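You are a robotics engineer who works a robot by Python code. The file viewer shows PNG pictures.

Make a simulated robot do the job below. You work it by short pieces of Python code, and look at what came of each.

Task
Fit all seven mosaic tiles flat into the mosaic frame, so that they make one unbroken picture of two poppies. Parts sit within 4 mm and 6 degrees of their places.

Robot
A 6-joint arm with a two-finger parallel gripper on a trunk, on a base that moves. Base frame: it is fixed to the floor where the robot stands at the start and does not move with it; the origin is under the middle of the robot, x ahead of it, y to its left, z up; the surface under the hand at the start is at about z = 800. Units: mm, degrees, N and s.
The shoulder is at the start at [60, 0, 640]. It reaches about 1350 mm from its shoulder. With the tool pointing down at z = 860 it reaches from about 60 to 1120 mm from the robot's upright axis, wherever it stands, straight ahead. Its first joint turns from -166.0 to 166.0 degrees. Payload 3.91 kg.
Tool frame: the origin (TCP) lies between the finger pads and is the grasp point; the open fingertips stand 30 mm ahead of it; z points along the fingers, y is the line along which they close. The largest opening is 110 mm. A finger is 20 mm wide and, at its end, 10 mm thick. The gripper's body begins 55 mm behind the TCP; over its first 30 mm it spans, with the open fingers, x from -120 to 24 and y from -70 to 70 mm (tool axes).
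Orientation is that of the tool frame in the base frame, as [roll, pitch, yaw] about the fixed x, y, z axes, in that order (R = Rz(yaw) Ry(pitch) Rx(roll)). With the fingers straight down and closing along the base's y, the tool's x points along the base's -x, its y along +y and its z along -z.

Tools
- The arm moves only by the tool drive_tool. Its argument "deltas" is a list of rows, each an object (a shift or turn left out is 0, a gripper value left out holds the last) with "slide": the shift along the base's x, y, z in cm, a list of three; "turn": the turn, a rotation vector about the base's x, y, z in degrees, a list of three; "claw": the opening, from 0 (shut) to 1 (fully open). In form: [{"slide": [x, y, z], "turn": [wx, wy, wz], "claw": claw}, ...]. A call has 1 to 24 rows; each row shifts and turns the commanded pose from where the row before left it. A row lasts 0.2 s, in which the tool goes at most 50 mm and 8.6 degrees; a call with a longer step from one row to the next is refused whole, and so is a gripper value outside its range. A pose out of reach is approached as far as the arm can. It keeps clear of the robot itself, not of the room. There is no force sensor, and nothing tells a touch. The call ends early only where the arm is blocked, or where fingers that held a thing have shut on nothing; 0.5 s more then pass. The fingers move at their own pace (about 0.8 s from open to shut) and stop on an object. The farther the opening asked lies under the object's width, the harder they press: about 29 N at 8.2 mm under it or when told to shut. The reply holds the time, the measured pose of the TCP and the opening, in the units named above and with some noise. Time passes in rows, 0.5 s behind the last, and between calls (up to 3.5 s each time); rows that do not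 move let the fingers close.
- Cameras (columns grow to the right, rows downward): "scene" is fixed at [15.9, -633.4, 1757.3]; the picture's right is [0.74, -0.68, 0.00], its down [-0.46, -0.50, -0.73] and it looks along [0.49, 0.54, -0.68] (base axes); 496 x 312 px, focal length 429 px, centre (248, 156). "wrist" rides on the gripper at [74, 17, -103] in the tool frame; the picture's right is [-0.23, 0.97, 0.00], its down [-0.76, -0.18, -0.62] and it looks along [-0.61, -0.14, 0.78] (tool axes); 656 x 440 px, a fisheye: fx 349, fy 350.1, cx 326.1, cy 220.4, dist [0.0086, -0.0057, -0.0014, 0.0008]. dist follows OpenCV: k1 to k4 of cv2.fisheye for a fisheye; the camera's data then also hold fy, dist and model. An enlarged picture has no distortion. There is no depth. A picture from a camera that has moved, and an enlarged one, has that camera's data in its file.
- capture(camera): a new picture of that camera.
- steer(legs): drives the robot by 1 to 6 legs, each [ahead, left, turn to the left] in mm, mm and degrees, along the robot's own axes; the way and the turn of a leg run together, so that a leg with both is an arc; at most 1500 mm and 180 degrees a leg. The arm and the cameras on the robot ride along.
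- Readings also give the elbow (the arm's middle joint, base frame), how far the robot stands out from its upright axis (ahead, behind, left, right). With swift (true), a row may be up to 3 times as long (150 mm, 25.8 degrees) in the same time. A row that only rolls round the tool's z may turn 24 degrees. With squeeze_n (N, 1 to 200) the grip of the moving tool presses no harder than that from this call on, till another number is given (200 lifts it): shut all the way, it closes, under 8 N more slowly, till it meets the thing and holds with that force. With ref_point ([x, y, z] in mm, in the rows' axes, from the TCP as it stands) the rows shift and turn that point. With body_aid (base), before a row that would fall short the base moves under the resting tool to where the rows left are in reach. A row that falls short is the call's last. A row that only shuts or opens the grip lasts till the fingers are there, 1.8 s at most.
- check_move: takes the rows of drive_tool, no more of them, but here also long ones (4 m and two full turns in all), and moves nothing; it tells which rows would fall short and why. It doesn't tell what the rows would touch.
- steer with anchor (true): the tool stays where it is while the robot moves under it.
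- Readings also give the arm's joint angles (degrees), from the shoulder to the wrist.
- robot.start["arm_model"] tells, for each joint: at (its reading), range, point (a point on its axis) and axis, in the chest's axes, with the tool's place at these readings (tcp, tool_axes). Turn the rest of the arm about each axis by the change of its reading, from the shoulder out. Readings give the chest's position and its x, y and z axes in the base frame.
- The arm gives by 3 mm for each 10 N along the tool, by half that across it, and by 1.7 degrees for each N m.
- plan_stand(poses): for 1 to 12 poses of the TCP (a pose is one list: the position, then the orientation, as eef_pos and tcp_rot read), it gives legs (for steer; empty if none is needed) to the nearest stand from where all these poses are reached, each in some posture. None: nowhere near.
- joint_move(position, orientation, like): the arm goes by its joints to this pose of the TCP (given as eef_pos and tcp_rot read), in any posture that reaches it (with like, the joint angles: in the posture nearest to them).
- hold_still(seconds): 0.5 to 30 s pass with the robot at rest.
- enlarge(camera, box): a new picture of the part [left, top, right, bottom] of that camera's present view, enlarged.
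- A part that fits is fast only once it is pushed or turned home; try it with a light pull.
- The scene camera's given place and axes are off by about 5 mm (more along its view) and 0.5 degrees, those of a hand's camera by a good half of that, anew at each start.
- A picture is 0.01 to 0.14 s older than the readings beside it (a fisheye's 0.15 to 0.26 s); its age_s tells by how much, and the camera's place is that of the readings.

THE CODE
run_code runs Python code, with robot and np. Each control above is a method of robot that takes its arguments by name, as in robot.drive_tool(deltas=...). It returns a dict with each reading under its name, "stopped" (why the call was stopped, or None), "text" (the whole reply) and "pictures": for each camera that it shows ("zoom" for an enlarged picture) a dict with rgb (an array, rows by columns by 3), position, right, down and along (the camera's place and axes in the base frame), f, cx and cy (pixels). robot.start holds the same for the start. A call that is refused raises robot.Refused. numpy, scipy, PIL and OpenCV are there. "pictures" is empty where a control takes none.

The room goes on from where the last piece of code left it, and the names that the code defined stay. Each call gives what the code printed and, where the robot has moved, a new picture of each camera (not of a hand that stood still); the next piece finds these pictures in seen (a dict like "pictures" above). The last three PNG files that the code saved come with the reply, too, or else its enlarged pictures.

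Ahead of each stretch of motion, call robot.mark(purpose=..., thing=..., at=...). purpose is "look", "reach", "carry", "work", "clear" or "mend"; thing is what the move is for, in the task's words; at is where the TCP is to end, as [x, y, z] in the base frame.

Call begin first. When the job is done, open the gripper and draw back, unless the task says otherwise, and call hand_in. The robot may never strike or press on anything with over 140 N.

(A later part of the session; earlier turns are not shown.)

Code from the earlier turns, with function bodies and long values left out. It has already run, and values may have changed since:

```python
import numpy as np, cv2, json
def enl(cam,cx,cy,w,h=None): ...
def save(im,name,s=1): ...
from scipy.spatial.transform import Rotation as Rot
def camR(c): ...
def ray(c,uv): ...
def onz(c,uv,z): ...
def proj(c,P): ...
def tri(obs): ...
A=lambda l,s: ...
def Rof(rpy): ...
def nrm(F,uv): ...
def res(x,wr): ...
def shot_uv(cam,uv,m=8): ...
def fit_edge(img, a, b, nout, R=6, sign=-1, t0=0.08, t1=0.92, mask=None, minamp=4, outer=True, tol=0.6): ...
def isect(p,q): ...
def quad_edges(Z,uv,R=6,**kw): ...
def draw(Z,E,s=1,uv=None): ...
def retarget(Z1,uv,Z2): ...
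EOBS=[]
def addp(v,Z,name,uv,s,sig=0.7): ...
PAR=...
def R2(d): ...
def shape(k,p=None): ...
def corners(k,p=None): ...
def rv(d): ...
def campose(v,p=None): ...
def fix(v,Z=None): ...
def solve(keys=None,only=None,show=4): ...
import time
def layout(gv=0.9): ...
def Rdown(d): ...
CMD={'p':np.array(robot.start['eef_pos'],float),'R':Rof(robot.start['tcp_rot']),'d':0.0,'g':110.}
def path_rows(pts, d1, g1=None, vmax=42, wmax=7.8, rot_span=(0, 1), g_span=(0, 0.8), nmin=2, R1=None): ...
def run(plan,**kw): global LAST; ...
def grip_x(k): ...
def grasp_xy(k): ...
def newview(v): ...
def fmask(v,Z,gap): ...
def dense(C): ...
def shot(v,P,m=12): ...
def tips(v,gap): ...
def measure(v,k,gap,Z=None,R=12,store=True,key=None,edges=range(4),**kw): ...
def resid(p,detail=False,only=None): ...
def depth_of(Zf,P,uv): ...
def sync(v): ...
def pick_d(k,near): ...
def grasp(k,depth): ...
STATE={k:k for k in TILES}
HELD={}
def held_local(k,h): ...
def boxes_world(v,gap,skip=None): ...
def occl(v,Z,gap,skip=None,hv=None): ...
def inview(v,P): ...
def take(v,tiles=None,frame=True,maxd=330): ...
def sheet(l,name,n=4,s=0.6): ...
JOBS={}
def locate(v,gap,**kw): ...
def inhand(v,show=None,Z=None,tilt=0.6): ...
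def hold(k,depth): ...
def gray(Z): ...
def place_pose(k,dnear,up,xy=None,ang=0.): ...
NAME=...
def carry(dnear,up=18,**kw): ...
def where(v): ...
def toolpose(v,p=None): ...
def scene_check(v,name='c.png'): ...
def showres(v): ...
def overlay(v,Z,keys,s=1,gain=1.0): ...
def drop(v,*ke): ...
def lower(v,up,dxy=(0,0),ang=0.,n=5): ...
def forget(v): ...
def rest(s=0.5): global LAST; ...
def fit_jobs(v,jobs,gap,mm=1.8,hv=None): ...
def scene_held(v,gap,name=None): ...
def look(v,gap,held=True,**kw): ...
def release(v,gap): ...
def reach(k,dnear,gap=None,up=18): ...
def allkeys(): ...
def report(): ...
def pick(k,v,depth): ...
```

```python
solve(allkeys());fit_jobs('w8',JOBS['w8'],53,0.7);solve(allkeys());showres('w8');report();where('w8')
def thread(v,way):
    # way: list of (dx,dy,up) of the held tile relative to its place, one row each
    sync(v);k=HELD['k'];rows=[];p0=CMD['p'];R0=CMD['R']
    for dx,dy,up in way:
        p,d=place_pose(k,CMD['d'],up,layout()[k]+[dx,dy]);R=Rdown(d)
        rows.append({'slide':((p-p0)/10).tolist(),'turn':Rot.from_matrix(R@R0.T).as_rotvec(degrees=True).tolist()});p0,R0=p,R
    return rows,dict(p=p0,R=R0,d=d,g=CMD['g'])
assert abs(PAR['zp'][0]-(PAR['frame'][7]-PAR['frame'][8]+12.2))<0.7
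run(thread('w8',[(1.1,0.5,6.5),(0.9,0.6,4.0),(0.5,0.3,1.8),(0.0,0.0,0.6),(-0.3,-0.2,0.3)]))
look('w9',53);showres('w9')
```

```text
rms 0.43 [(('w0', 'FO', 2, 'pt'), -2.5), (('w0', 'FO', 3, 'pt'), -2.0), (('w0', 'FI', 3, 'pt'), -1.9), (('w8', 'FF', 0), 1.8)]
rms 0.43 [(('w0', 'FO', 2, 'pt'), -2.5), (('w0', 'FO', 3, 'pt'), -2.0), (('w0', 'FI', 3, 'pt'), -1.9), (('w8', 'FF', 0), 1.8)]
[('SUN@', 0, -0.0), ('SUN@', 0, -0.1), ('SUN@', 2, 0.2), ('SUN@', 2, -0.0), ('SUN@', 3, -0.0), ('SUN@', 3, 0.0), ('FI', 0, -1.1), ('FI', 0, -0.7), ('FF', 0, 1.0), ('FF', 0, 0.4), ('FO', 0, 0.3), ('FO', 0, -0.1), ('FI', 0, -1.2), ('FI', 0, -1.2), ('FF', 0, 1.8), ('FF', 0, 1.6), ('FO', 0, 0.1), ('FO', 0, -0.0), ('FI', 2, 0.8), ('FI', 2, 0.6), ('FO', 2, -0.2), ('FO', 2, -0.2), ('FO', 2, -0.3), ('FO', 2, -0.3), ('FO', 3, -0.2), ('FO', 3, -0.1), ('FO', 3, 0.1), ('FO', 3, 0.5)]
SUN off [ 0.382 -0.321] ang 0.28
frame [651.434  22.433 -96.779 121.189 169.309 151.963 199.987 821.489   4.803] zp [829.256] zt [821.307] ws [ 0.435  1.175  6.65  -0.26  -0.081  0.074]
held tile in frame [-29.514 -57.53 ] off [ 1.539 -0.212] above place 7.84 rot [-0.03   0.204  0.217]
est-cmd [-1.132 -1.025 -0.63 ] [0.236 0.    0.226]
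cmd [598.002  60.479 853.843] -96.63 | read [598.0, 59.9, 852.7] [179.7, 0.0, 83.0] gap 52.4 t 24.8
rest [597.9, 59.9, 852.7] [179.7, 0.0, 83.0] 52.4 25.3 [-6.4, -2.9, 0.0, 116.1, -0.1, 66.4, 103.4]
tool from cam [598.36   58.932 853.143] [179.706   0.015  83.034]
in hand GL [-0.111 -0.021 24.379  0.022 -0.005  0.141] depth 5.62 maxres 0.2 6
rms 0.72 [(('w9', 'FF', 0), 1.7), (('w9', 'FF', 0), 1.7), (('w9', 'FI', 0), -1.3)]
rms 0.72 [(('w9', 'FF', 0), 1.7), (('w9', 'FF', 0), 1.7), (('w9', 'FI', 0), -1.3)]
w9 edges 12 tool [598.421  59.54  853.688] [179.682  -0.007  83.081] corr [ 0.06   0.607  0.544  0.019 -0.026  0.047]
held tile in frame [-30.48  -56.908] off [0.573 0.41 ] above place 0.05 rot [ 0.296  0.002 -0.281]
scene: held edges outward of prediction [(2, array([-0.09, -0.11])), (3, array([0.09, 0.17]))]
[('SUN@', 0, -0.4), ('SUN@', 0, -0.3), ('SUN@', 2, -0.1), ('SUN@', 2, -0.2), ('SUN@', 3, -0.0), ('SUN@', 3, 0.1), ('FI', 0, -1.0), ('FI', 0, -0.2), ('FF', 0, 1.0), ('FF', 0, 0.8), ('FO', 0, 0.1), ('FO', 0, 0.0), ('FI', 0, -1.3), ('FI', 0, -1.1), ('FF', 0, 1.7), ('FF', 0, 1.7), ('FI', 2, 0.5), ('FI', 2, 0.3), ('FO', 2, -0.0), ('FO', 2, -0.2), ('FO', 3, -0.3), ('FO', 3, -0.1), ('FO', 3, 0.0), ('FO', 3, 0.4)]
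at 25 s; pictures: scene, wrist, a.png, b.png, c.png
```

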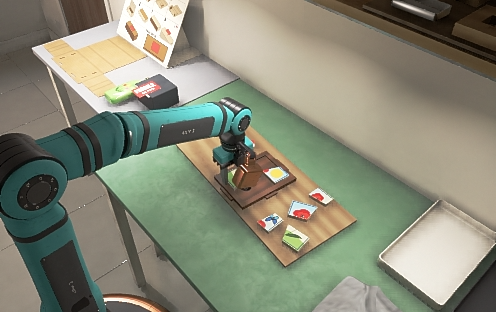

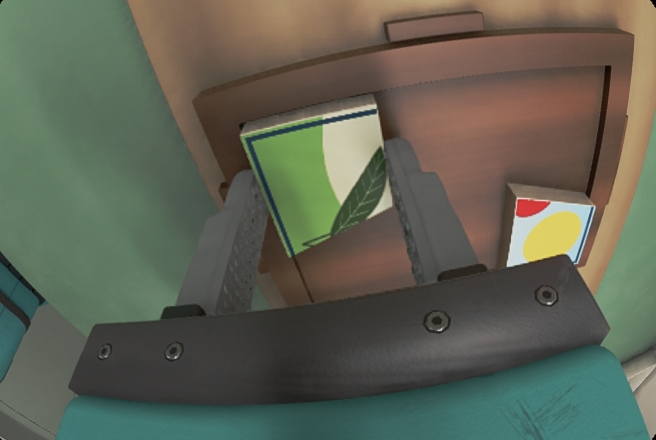

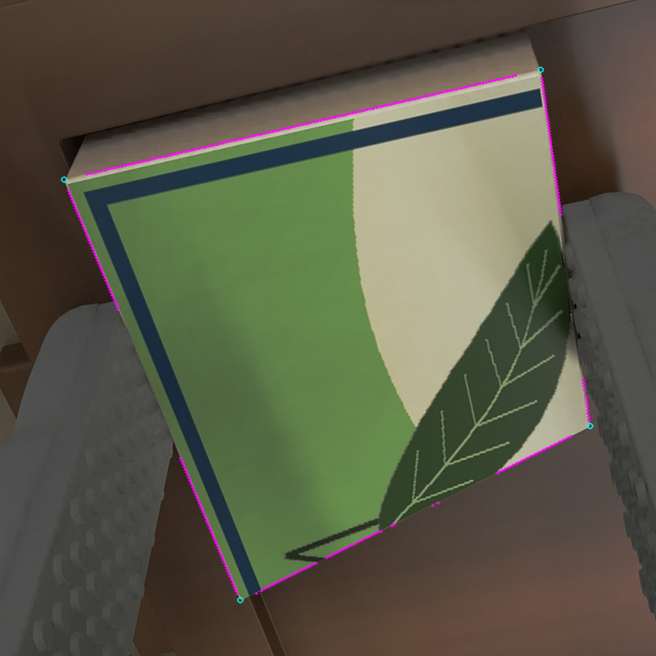

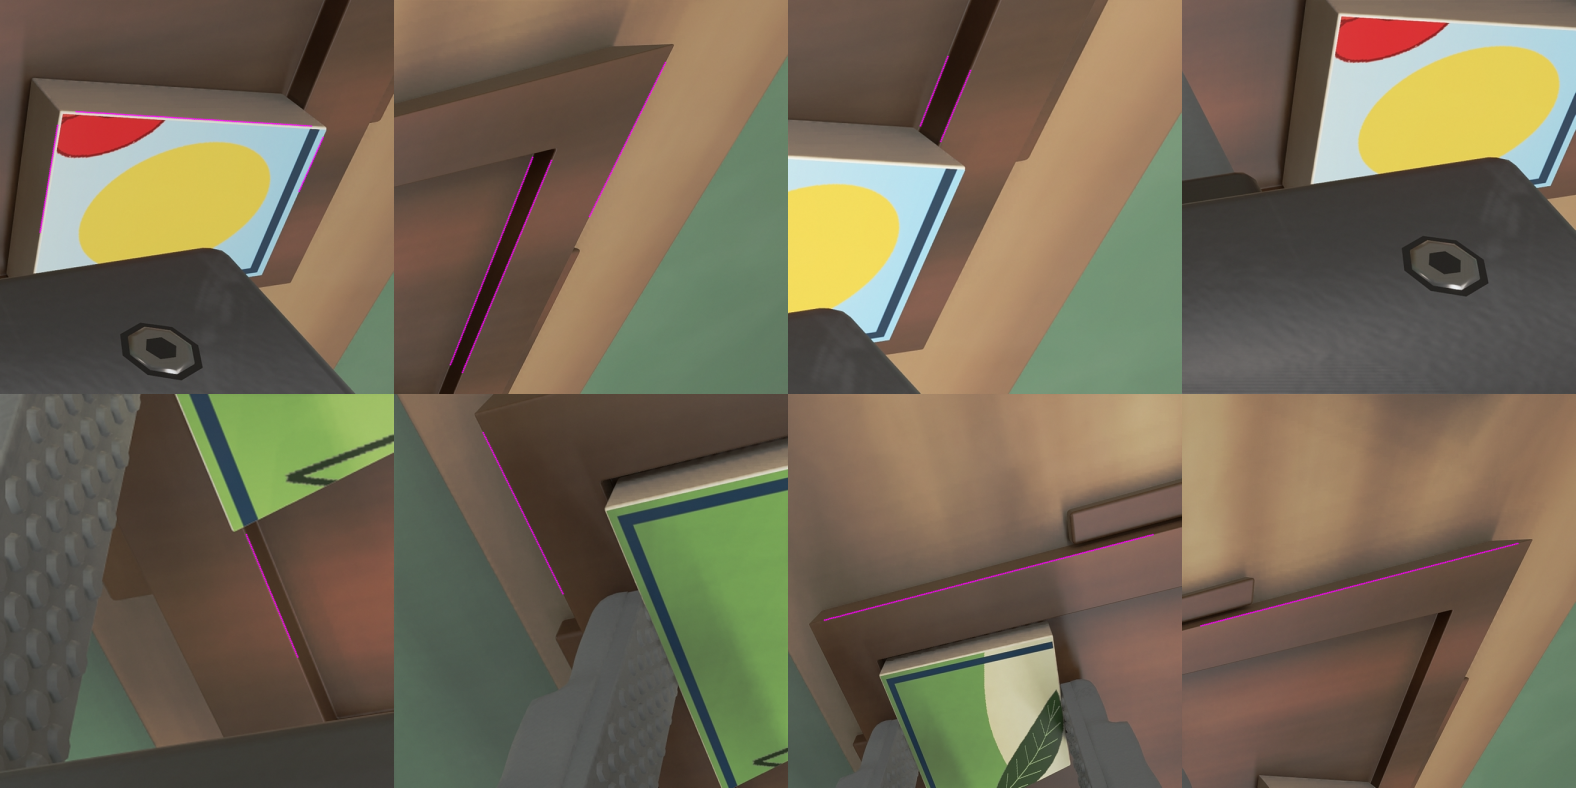

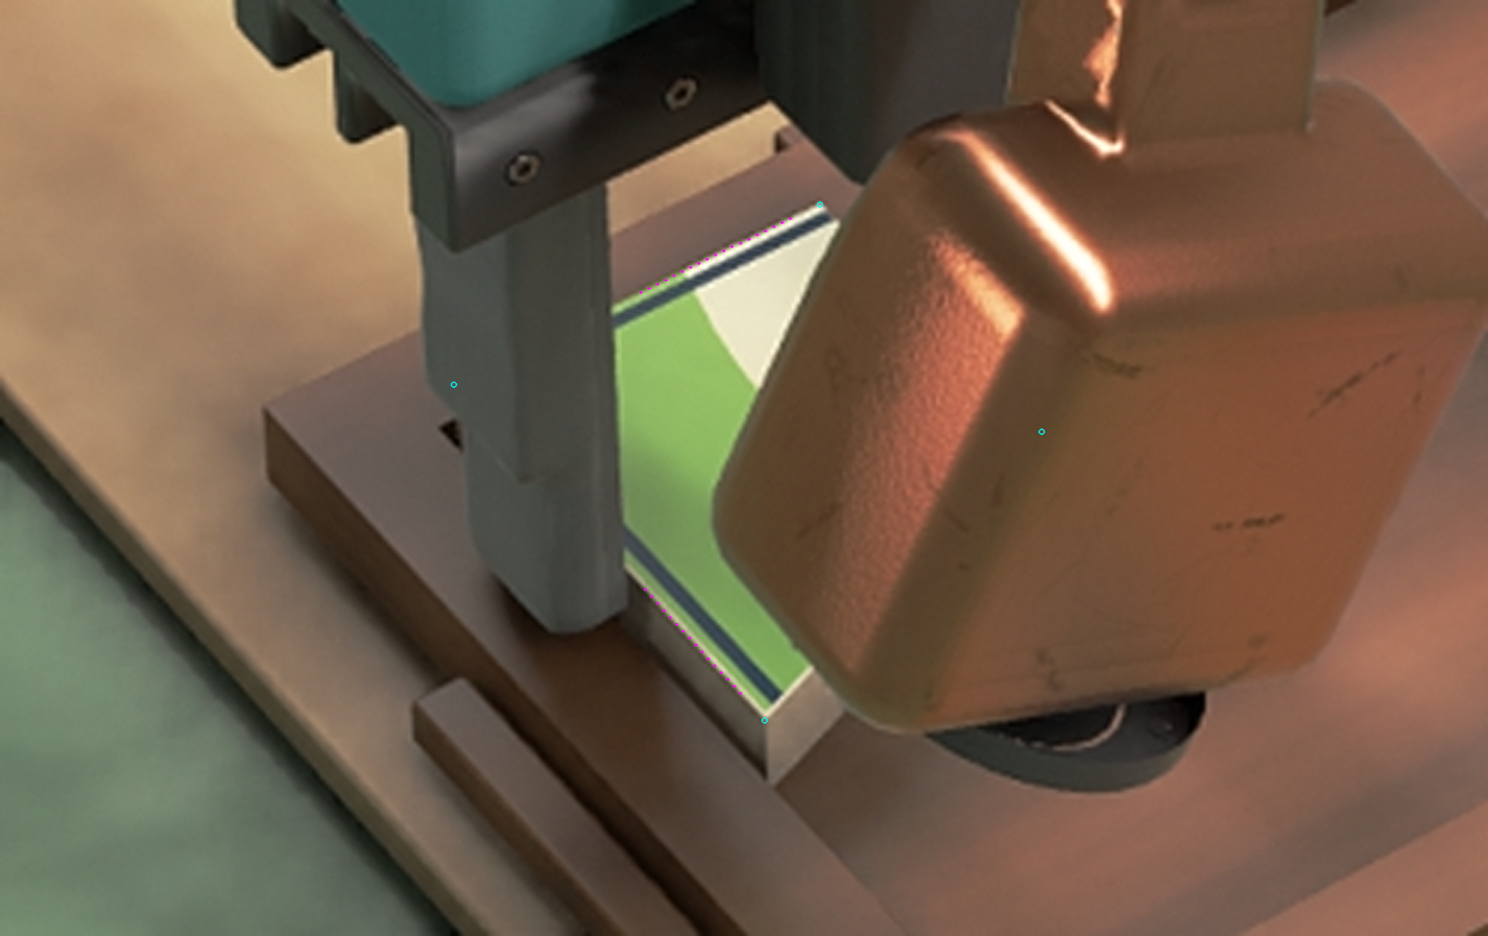

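```python
def thread(v,way,rot_gain=0.5):
    sync(v);k=HELD['k'];rows=[];p0=CMD['p'];R0=CMD['R']
    _,d=place_pose(k,CMD['d'],0);w=Rot.from_matrix(Rdown(d)@R0.T).as_rotvec(degrees=True)
    w=np.where(abs(w)<0.4,w*rot_gain,w-np.sign(w)*0.15);R=rv(w)@R0
    for dx,dy,up in way:
        p,_=place_pose(k,CMD['d'],up,layout()[k]+[dx,dy])
        rows.append({'slide':((p-p0)/10).tolist(),'turn':Rot.from_matrix(R@R0.T).as_rotvec(degrees=True).tolist()});p0,R0=p,R
    return rows,dict(p=p0,R=R0,d=CMD['d']+w[2],g=CMD['g'])
run(thread('w9',[(0,-0.2,0.2),(-0.55,-0.75,0.2)]))
look('w10',53)
```

```text
est-cmd [ 0.419 -0.94  -0.156] [-0.031 -0.317 -0.287]
cmd [597.535  60.779 853.835] -96.78 | read [597.4, 61.9, 854.0] [179.7, 0.1, 83.1] gap 52.4 t 26.1
rest [597.7, 62.4, 853.9] [-179.6, 0.2, 83.0] 52.4 26.6 [-6.6, -2.7, 0.0, 115.9, -0.2, 67.1, 103.6]
tool from cam [597.758  61.953 853.731] [-179.577    0.223   83.133]
in hand GL [-0.109 -0.015 24.372  0.018 -0.005  0.14 ] depth 5.63 maxres 0.2 6
rms 1.29 [(('w10', 'SUN@', 3), -3.4), (('w10', 'SUN@', 3), -2.3), (('w10', 'FI', 2), -1.0)]
rms 0.98 [(('w10', 'SUN@', 2), 2.7), (('w10', 'SUN@', 2), 2.4), (('w10', 'SUN@', 3), -1.0)]
w10 edges 9 tool [597.754  61.165 854.589] [179.96    0.144  83.057] corr [-0.004 -0.788  0.857  0.022 -0.469 -0.074]
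held tile in frame [-31.954 -57.876] off [-0.9   -0.557] above place 0.96 rot [ 0.022 -0.149 -0.303]
scene: held edges outward of prediction [(2, array([0.2 , 0.29])), (3, array([-0.19, -0.19]))]
at 27 s; pictures: scene, wrist, a.png, b.png, c.png
```

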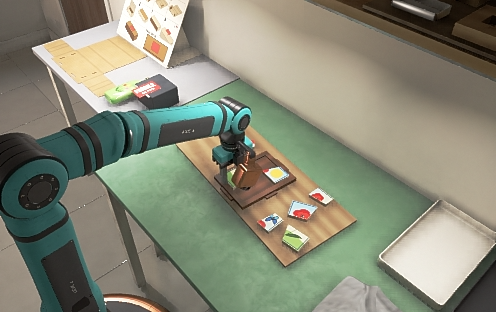

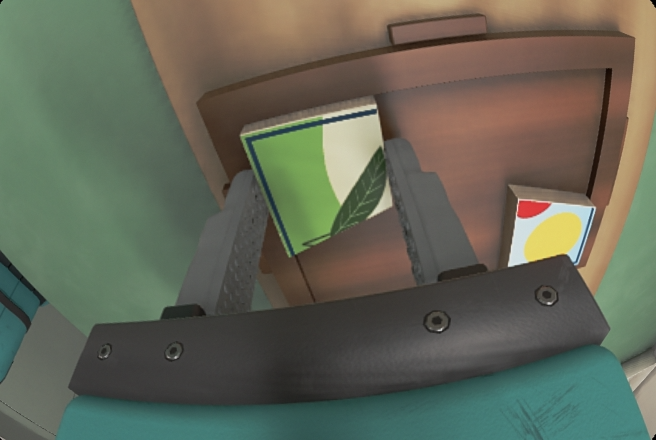

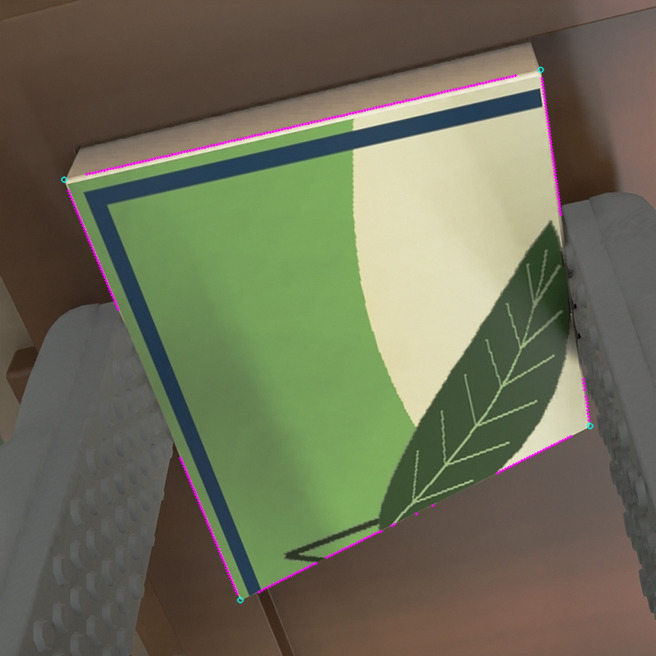

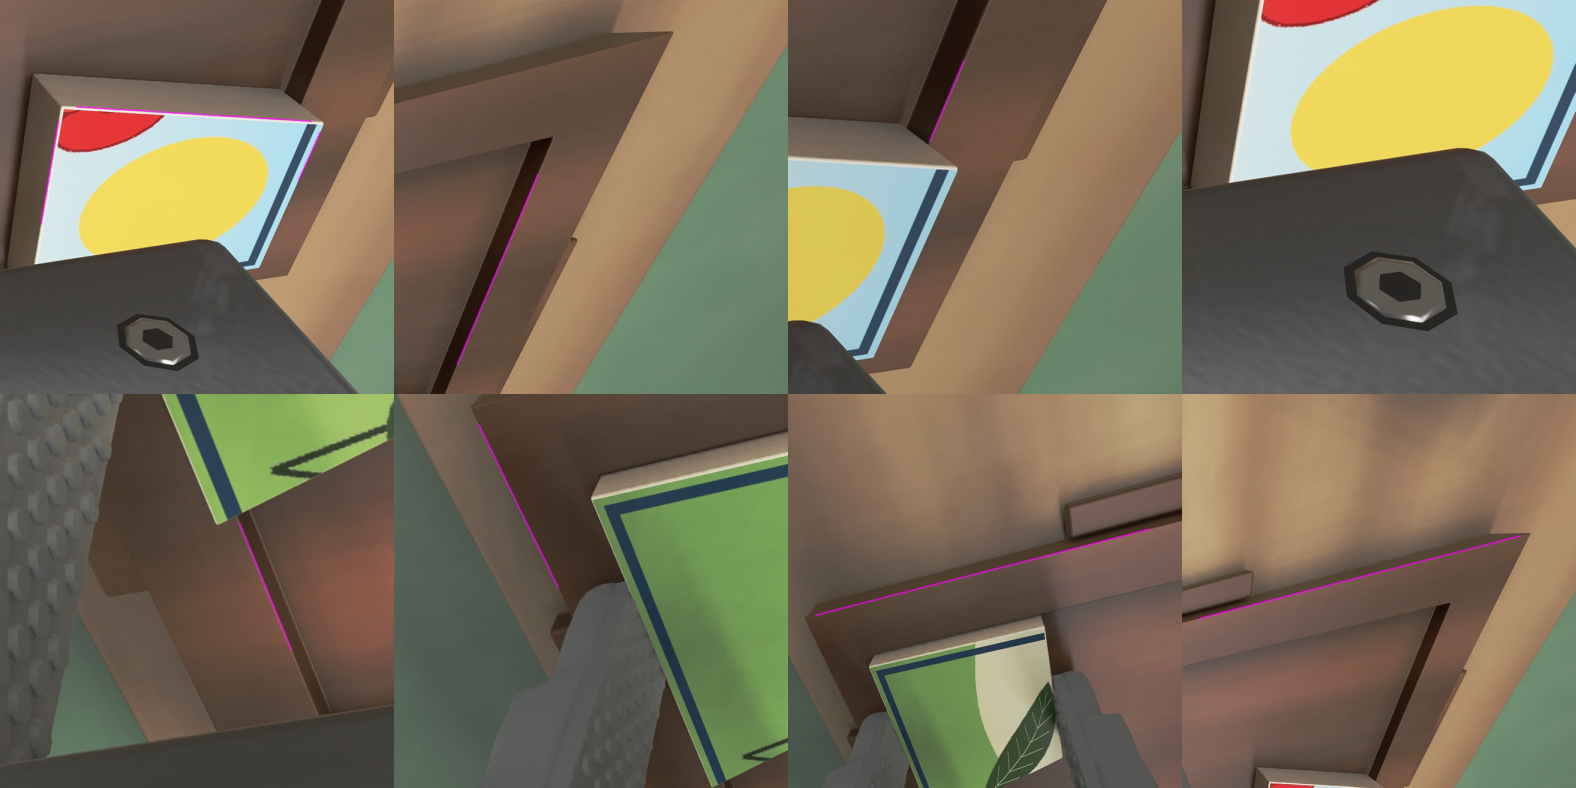

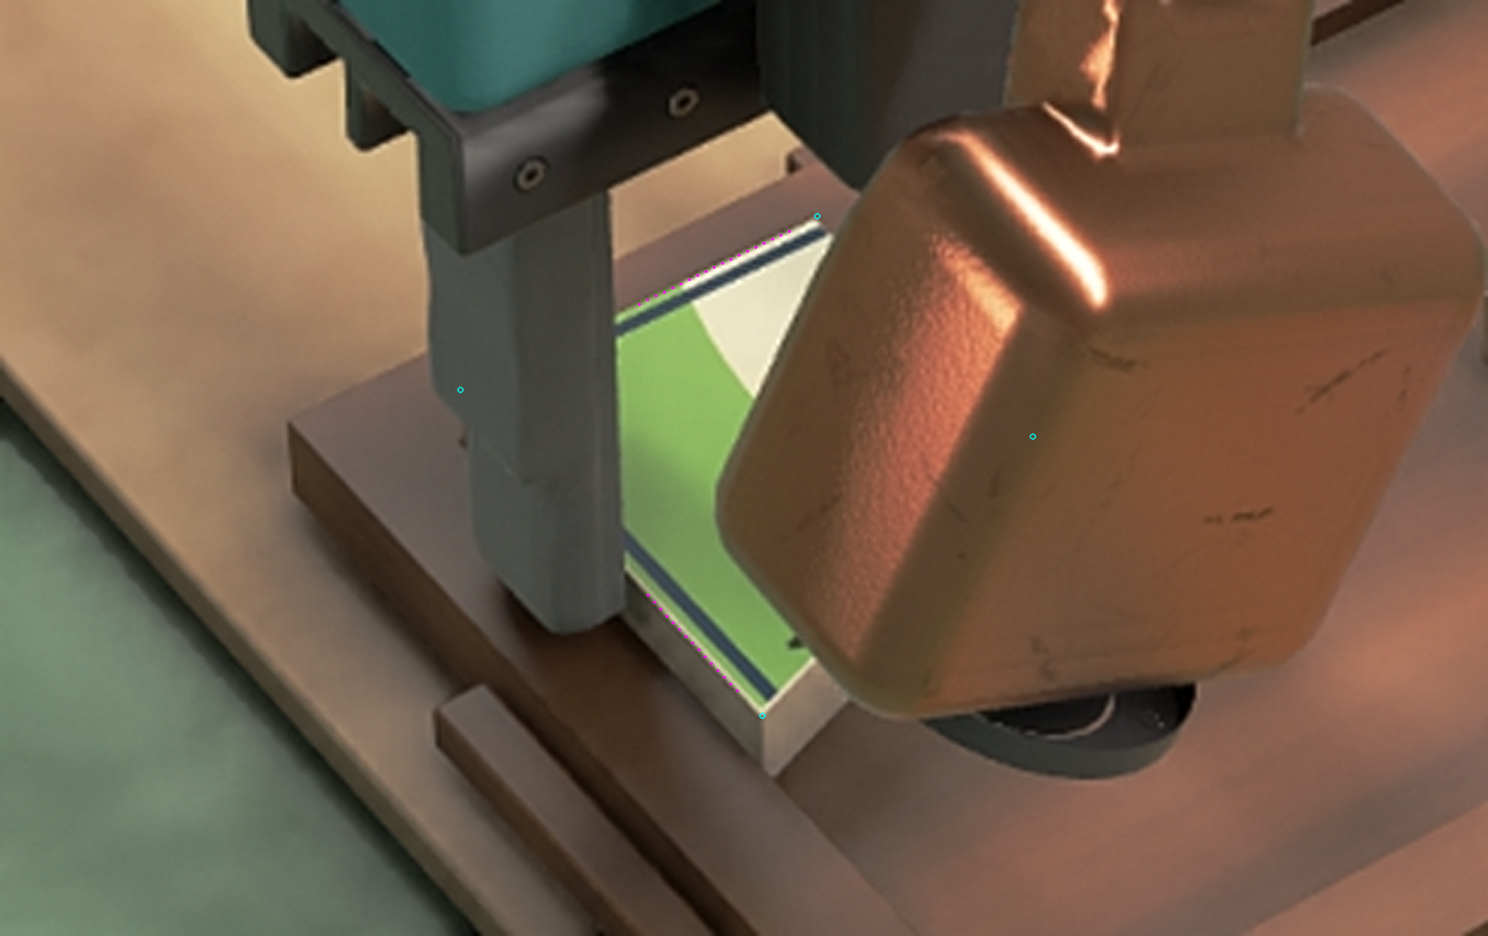

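```python
release('w10',67);EOBS[:]=[o for o in EOBS if o[0]!='w10']
reach('GR',-84)
look('w11',67,False)
j=take('scene',tiles=['SUN','GL'],frame=True);sheet([overlay('scene',Z,['FI','FF','FO','SUN@','GL@']) for Z,_ in j],'c.png',3,1)
showres('w11')
```

```text
est-cmd [0.218 0.387 0.754] [-0.132  0.136 -0.165]
cmd [597.754  61.165 854.589] -96.94 | read [597.9, 61.8, 854.1] [179.9, 0.1, 83.2] gap 67.4 t 27.3
14 every row is in reach
cmd [ 573.785 -212.787  869.307] -83.49 | read [574.2, -213.9, 870.1] [-179.8, -0.3, 96.8] gap 67.4 t 30.5
rest [574.1, -214.0, 870.0] [-179.8, -0.3, 96.8] 67.4 31.0 [22.8, -1.8, 0.0, 113.2, 0.2, 68.7, 60.4]
tool from cam [ 573.872 -214.356  869.682] [-179.83    -0.262   96.78 ]
rms 0.74 [(('w11', 'CP', 0), 1.4), (('w11', 'CP', 2), 1.2), (('w11', 'GR', 2), -1.2)]
rms 0.73 [(('w11', 'CP', 0), 1.5), (('w11', 'CP', 2), 1.2), (('w11', 'GR', 2), -1.2)]
w11 edges 12 tool [ 573.686 -214.858  869.995] [-179.763   -0.224   96.74 ] corr [-0.186 -0.502  0.312 -0.046  0.062 -0.04 ]
[('CP', 0, 1.5), ('CP', 0, 0.8), ('CP', 1, 0.8), ('CP', 1, 0.7), ('CP', 2, 1.2), ('CP', 2, 1.0), ('CP', 3, 0.5), ('CP', 3, 0.5), ('EP', 0, 0.2), ('EP', 0, 0.2), ('EP', 1, -0.9), ('EP', 1, -1.1), ('EP', 2, 0.6), ('EP', 2, 0.6), ('EP', 3, -0.2), ('EP', 3, -0.2), ('GR', 0, -0.3), ('GR', 0, 0.6), ('GR', 1, 0.6), ('GR', 1, 0.2), ('GR', 2, -1.2), ('GR', 2, -0.5), ('GR', 3, 0.4), ('GR', 3, 0.7)]
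at 31 s; pictures: scene, wrist, b.png, c.png
```

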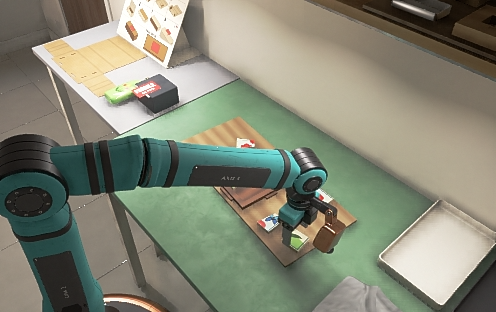

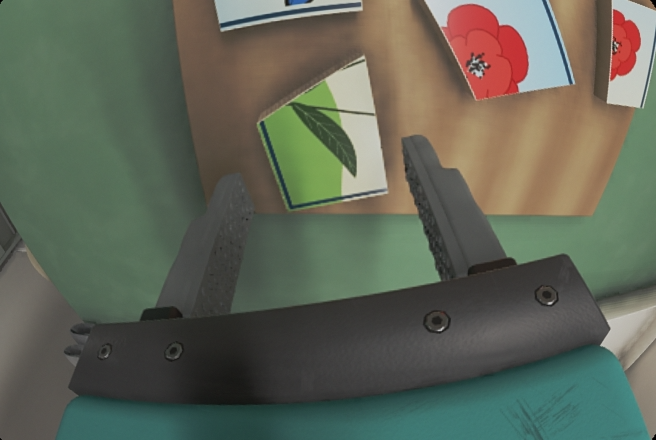

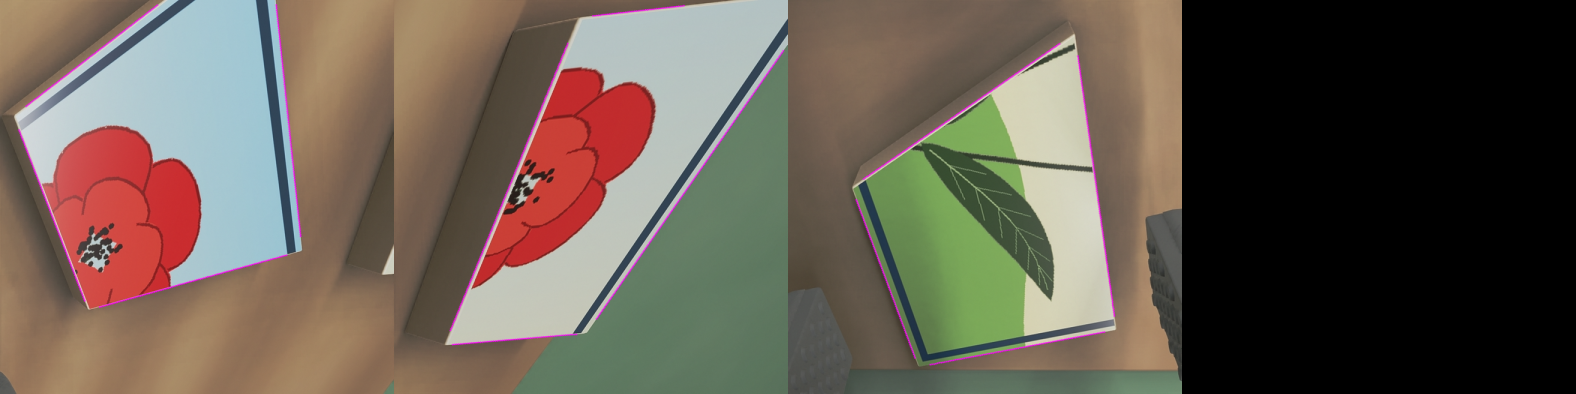

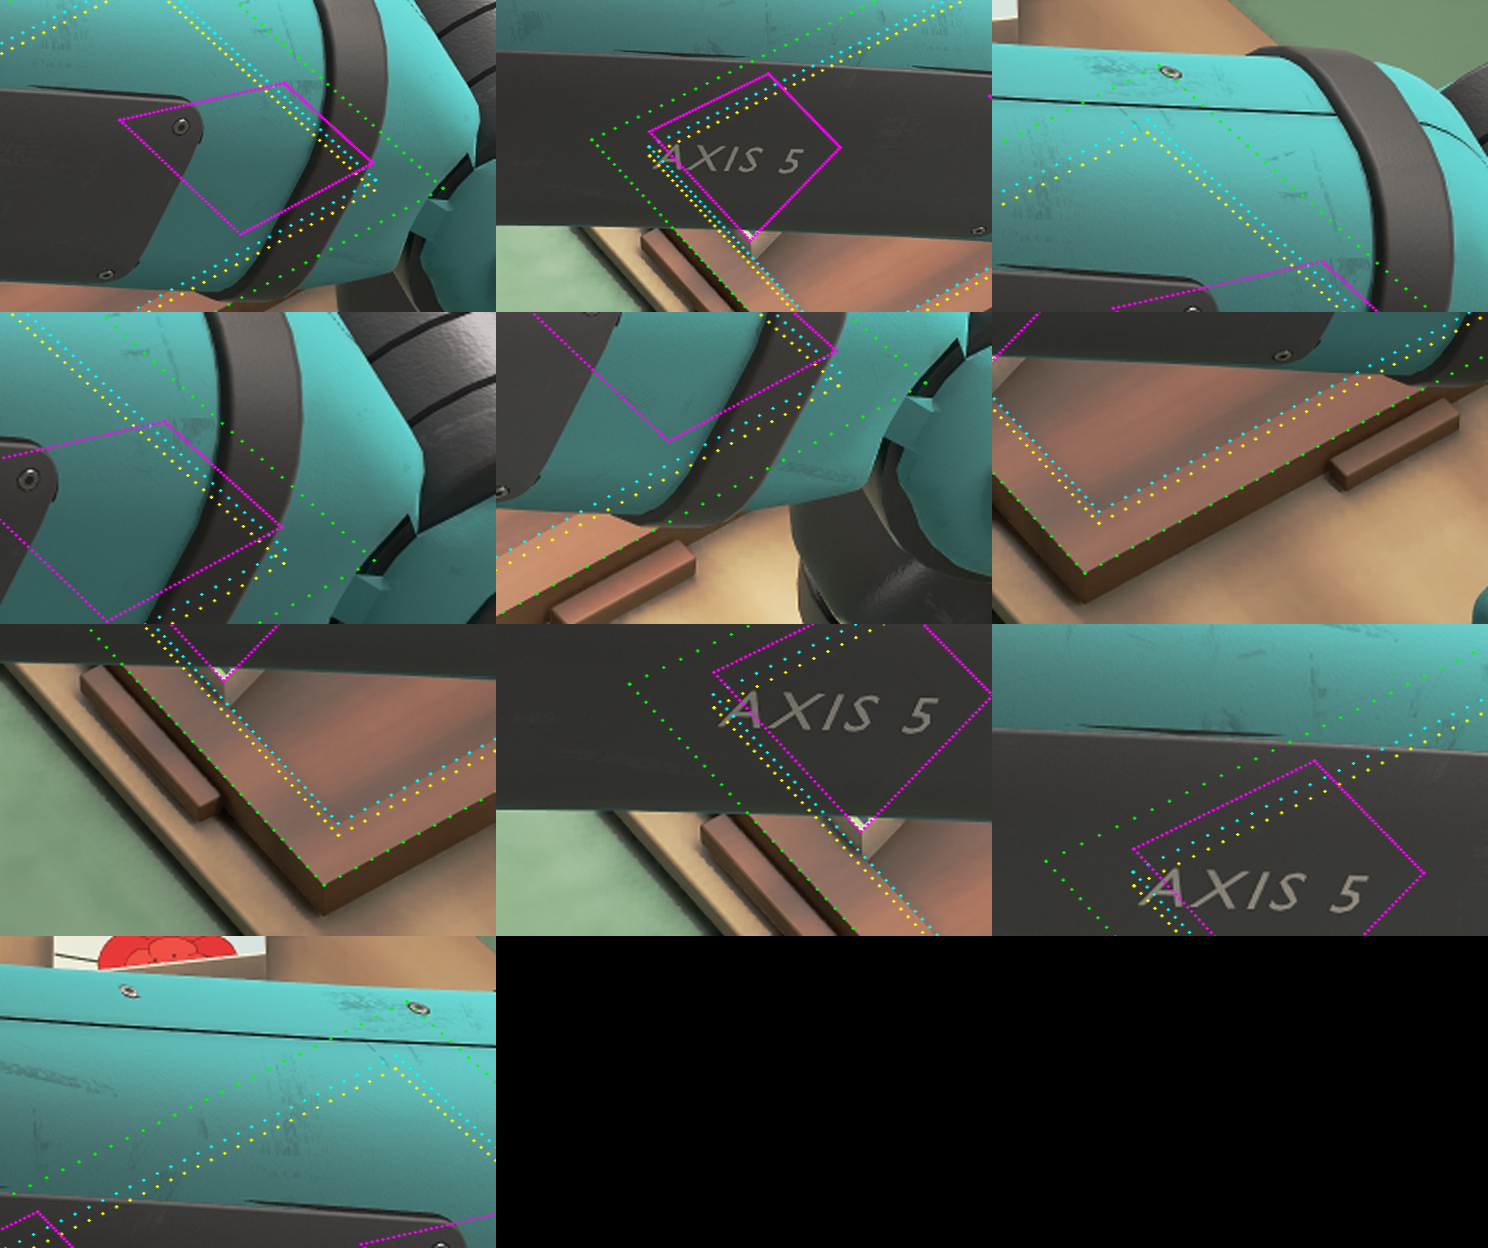

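```python
t0=time.time();solve(allkeys());print(time.time()-t0)
def sync(v,rg=1.0):
    t,R=toolpose(v);w=Rot.from_matrix(R@CMD['R'].T).as_rotvec(degrees=True);print('est-cmd',t-CMD['p'],w)
    CMD.update(p=t,R=rv(w*rg)@CMD['R'],d=CMD['d']+w[2]*rg)
def pick(k,v,depth):
    sync(v,0.5);r=grasp(k,depth);assert abs(r['finger_gap']-PAR['s_'+k][0])<2.5
    hold(k,depth);newview('tmp');inhand('tmp');forget('tmp')
pick('GR','w11',5.0)
carry(-97,16,xy=layout()['GR']+[-1.0,3.0])
look('w12',53);solve(allkeys());showres('w12');report();where('w12')
```

```text
rms 0.45 [(('w0', 'FO', 2, 'pt'), -2.4), (('w0', 'FO', 3, 'pt'), -1.9), (('w0', 'FI', 3, 'pt'), -1.8), (('scene', 'GL', 1), -1.7)]
3.8136837482452393
est-cmd [-0.012 -1.964  0.538] [0.226 0.262 0.245]
cmd [ 573.843 -212.575  846.289] -83.52 | read [574.3, -211.5, 845.2] [-180.0, 0.0, 96.7] gap 52.5 t 33.2
tool from cam [ 573.934 -211.919  845.474] [179.972   0.004  96.713]
in hand GR [-0.704 -0.042 24.772  0.054 -0.013  0.311] depth 5.23 maxres 1.9 6
11 every row is in reach
cmd [594.356   1.782 870.04 ] -96.46 | read [593.3, 4.6, 869.8] [-180.0, 0.3, 83.6] gap 52.5 t 35.9
rest [593.3, 4.5, 869.6] [-179.9, 0.3, 83.6] 52.5 36.4 [-0.7, -3.9, 0.0, 115.5, -0.3, 68.3, 97.2]
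tool from cam [594.049   4.038 869.12 ] [-179.93     0.363   83.597]
in hand GR [-0.639 -0.015 24.67  -0.013  0.082  0.275] depth 5.33 maxres 0.2 6
rms 7.26 [(('w12', 'SUN@', 1), 28.3), (('w12', 'SUN@', 1), 27.5), (('w12', 'FF', 0), 2.3)]
rms 0.86 [(('w12', 'FF', 0), 2.4), (('w12', 'FF', 0), 1.7), (('w12', 'FI', 0), -1.6)]
w12 edges 15 tool [594.498   5.162 868.709] [-179.946    0.291   83.636] corr [ 0.449  1.124 -0.41   0.069 -0.024  0.039]
held tile in frame [ 24.687 -54.536] off [-4.313  2.747] above place 14.77 rot [-0.04  -0.209  0.13 ]
scene: held edges outward of prediction [(0, array([ 0.01, -0.27])), (2, array([ 0.11, -0.01]))]
rms 0.48 [(('w0', 'FO', 2, 'pt'), -2.5), (('w12', 'FF', 0), 2.2), (('w0', 'FO', 3, 'pt'), -2.0), (('w0', 'FI', 3, 'pt'), -1.8)]
[('SUN@', 0, 0.6), ('SUN@', 0, 0.4), ('SUN@', 1, -0.1), ('SUN@', 1, -0.1), ('SUN@', 2, 0.1), ('SUN@', 2, -0.0), ('SUN@', 3, 0.0), ('SUN@', 3, -0.0), ('GL@', 0, -0.0), ('GL@', 0, -0.0), ('GL@', 2, 0.0), ('GL@', 2, 0.0), ('FI', 0, -1.5), ('FI', 0, -1.2), ('FF', 0, 2.2), ('FF', 0, 1.6), ('FI', 0, -1.3), ('FI', 0, -1.1), ('FF', 0, 0.8), ('FF', 0, 0.7), ('FO', 0, -0.3), ('FO', 0, -0.3), ('FI', 1, -0.2), ('FI', 1, -0.2), ('FF', 1, -0.0), ('FF', 1, 0.1), ('FO', 1, 0.2), ('FO', 1, -0.0), ('FO', 2, -0.1), ('FO', 2, 0.1)]
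SUN off [ 0.413 -0.406] ang 0.27
GL off [-184.894   -0.116] ang -0.14
frame [651.394  22.398 -96.764 121.173 169.265 151.907 199.901 821.585   4.853] zp [829.361] zt [821.371] ws [ 0.469  1.133  6.546 -0.269 -0.069  0.058]
held tile in frame [ 24.763 -54.536] off [-4.247  2.768] above place 14.7 rot [-0.044 -0.203  0.129]
at 36 s; pictures: scene, wrist, a.png, b.png, c.png
```

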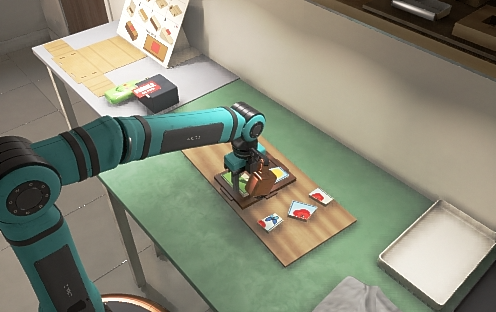

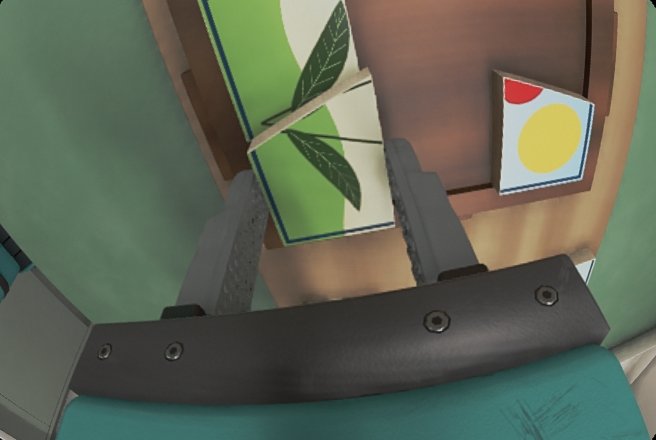

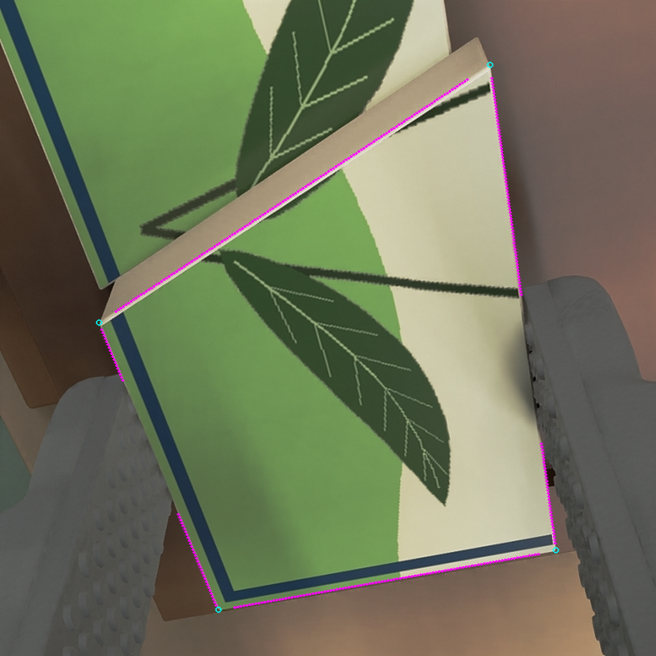

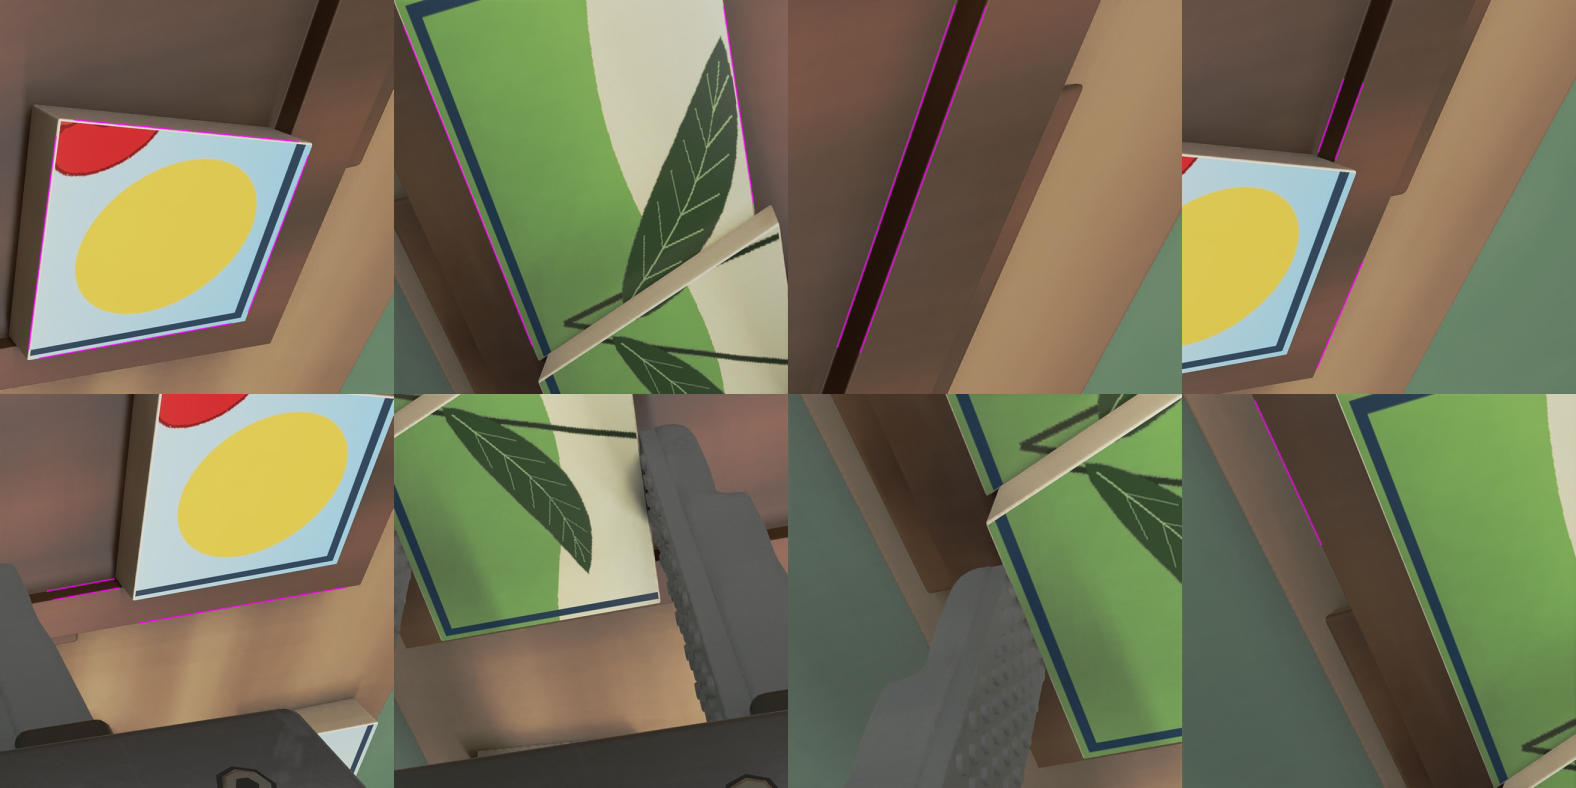

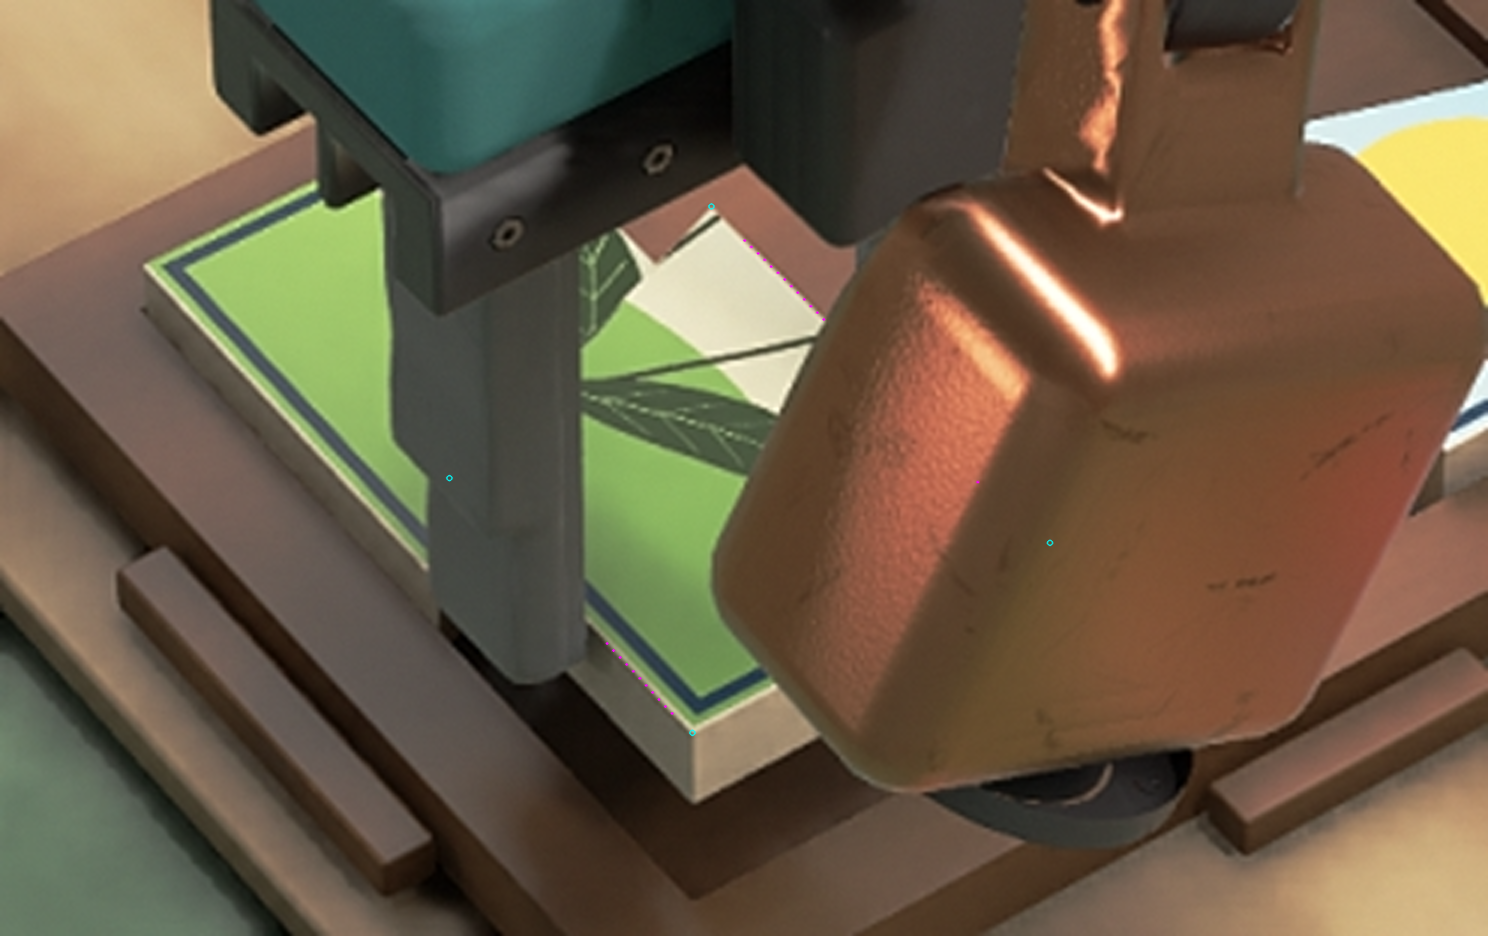

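```python
def frame2base(k,dx,dy,a=0): f=PAR['frame'];return np.r_[f[:2]+R2(f[2])@(layout()[k]+[dx,dy]),f[2]+a]
PRI={'p_GL@':frame2base('GL',-0.8,-0.3,-0.2)};PAR['p_GL@']=PRI['p_GL@'].copy()
_resid=resid
def resid(p,detail=False,only=None):
    r=_resid(p,detail,only)
    return r if detail else np.concatenate([r]+[(p[k]-x)/[1.5,1.5,1.5] for k,x in PRI.items()])
_release=release
def release(v,gap):
    k=HELD['k'];_release(v,gap);PRI['p_'+k+'@']=PAR['p_'+k+'@'].copy()
Z=shot('scene',dense(corners('GL@')),8);sheet(fit_jobs('scene',[(Z,[('GL@',2,.15,.95),('GL@',3,.04,.45)])],53,1.0),'c.png',1,2)
solve(allkeys());report();where('w12')
```

```text
rms 0.48 [(('w0', 'FO', 2, 'pt'), -2.5), (('w12', 'FF', 0), 2.3), (('w0', 'FO', 3, 'pt'), -2.0), (('w0', 'FI', 3, 'pt'), -1.9)]
SUN off [ 0.424 -0.395] ang 0.27
GL off [-0.738 -0.568] ang -0.12
frame [651.393  22.4   -96.761 121.168 169.259 151.903 199.895 821.586   4.852] zp [829.343] zt [821.366] ws [ 0.46   1.126  6.545 -0.271 -0.066  0.056]
held tile in frame [ 24.77  -54.547] off [-4.239  2.752] above place 14.7 rot [-0.035 -0.204  0.132]
at 36 s; pictures: c.png
```

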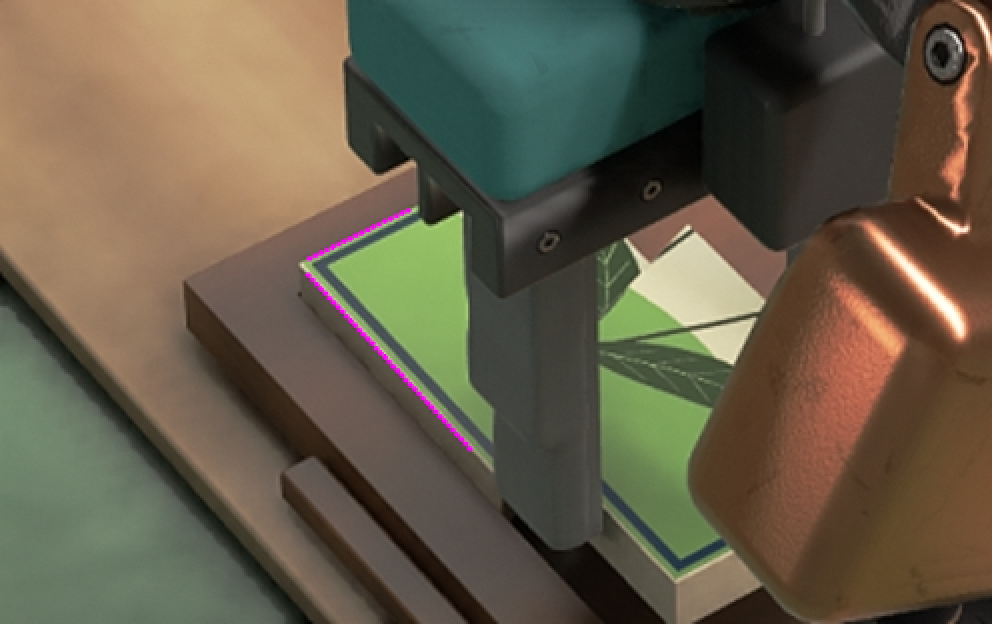

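```python
run(thread('w12',[(-1.8,3.2,14.6),(-0.8,3.3,13.2),(-0.8,3.3,9.5),(-1.0,3.0,5.5),(-1.0,2.4,2.5),(-0.7,0.9,1.0),(-0.3,-0.3,0.6),(-0.2,-0.7,0.4)]))
look('w13',53);showres('w13')
```

```text
est-cmd [ 0.074  3.195 -1.33 ] [-0.278  0.081  0.106]
cmd [590.494   1.252 854.413] -96.42 | read [589.9, 0.2, 853.8] [179.8, -0.1, 83.5] gap 52.5 t 38.2
rest [589.4, -0.2, 853.8] [179.8, -0.1, 83.5] 52.5 38.7 [0.1, -4.1, 0.0, 117.3, 0.2, 66.3, 96.3]
tool from cam [589.726  -0.405 854.321] [179.779  -0.114  83.548]
in hand GR [-0.608  0.002 24.635  0.016  0.061  0.254] depth 5.36 maxres 0.4 6
rms 0.73 [(('w13', 'FF', 0), 2.4), (('w13', 'FF', 0), 1.7), (('w13', 'FI', 0), -1.0)]
rms 0.73 [(('w13', 'FF', 0), 2.4), (('w13', 'FF', 0), 1.7), (('w13', 'FI', 0), -1.0)]
w13 edges 16 tool [589.899  -0.146 854.1  ] [179.64   -0.213  83.509] corr [ 0.173  0.259 -0.221  0.083 -0.149 -0.039]
held tile in frame [ 30.143 -58.253] off [ 1.134 -0.954] above place 0.12 rot [0.343 0.276 0.015]
scene: held edges outward of prediction [(0, array([-0.49, -0.5 ])), (2, array([0.53, 0.5 ]))]
[('SUN@', 0, 0.1), ('SUN@', 0, -0.1), ('SUN@', 1, 0.1), ('SUN@', 1, 0.0), ('SUN@', 2, 0.0), ('SUN@', 2, -0.6), ('SUN@', 3, -0.1), ('SUN@', 3, -0.4), ('GL@', 0, -0.6), ('GL@', 0, -0.4), ('GL@', 2, 0.4), ('GL@', 2, 0.8), ('FI', 0, -1.0), ('FI', 0, -0.8), ('FF', 0, 2.4), ('FF', 0, 1.7), ('FI', 0, -0.8), ('FI', 0, -0.8), ('FF', 0, 1.0), ('FF', 0, 0.9), ('FO', 0, -0.1), ('FO', 0, -0.2), ('FI', 1, -0.4), ('FI', 1, -0.4), ('FF', 1, -0.2), ('FF', 1, -0.1), ('FO', 1, -0.0), ('FO', 1, -0.1), ('FO', 1, -0.2), ('FO', 1, 0.6), ('FO', 2, -0.6), ('FO', 2, -0.6)]
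at 39 s; pictures: scene, wrist, a.png, b.png, c.png
```

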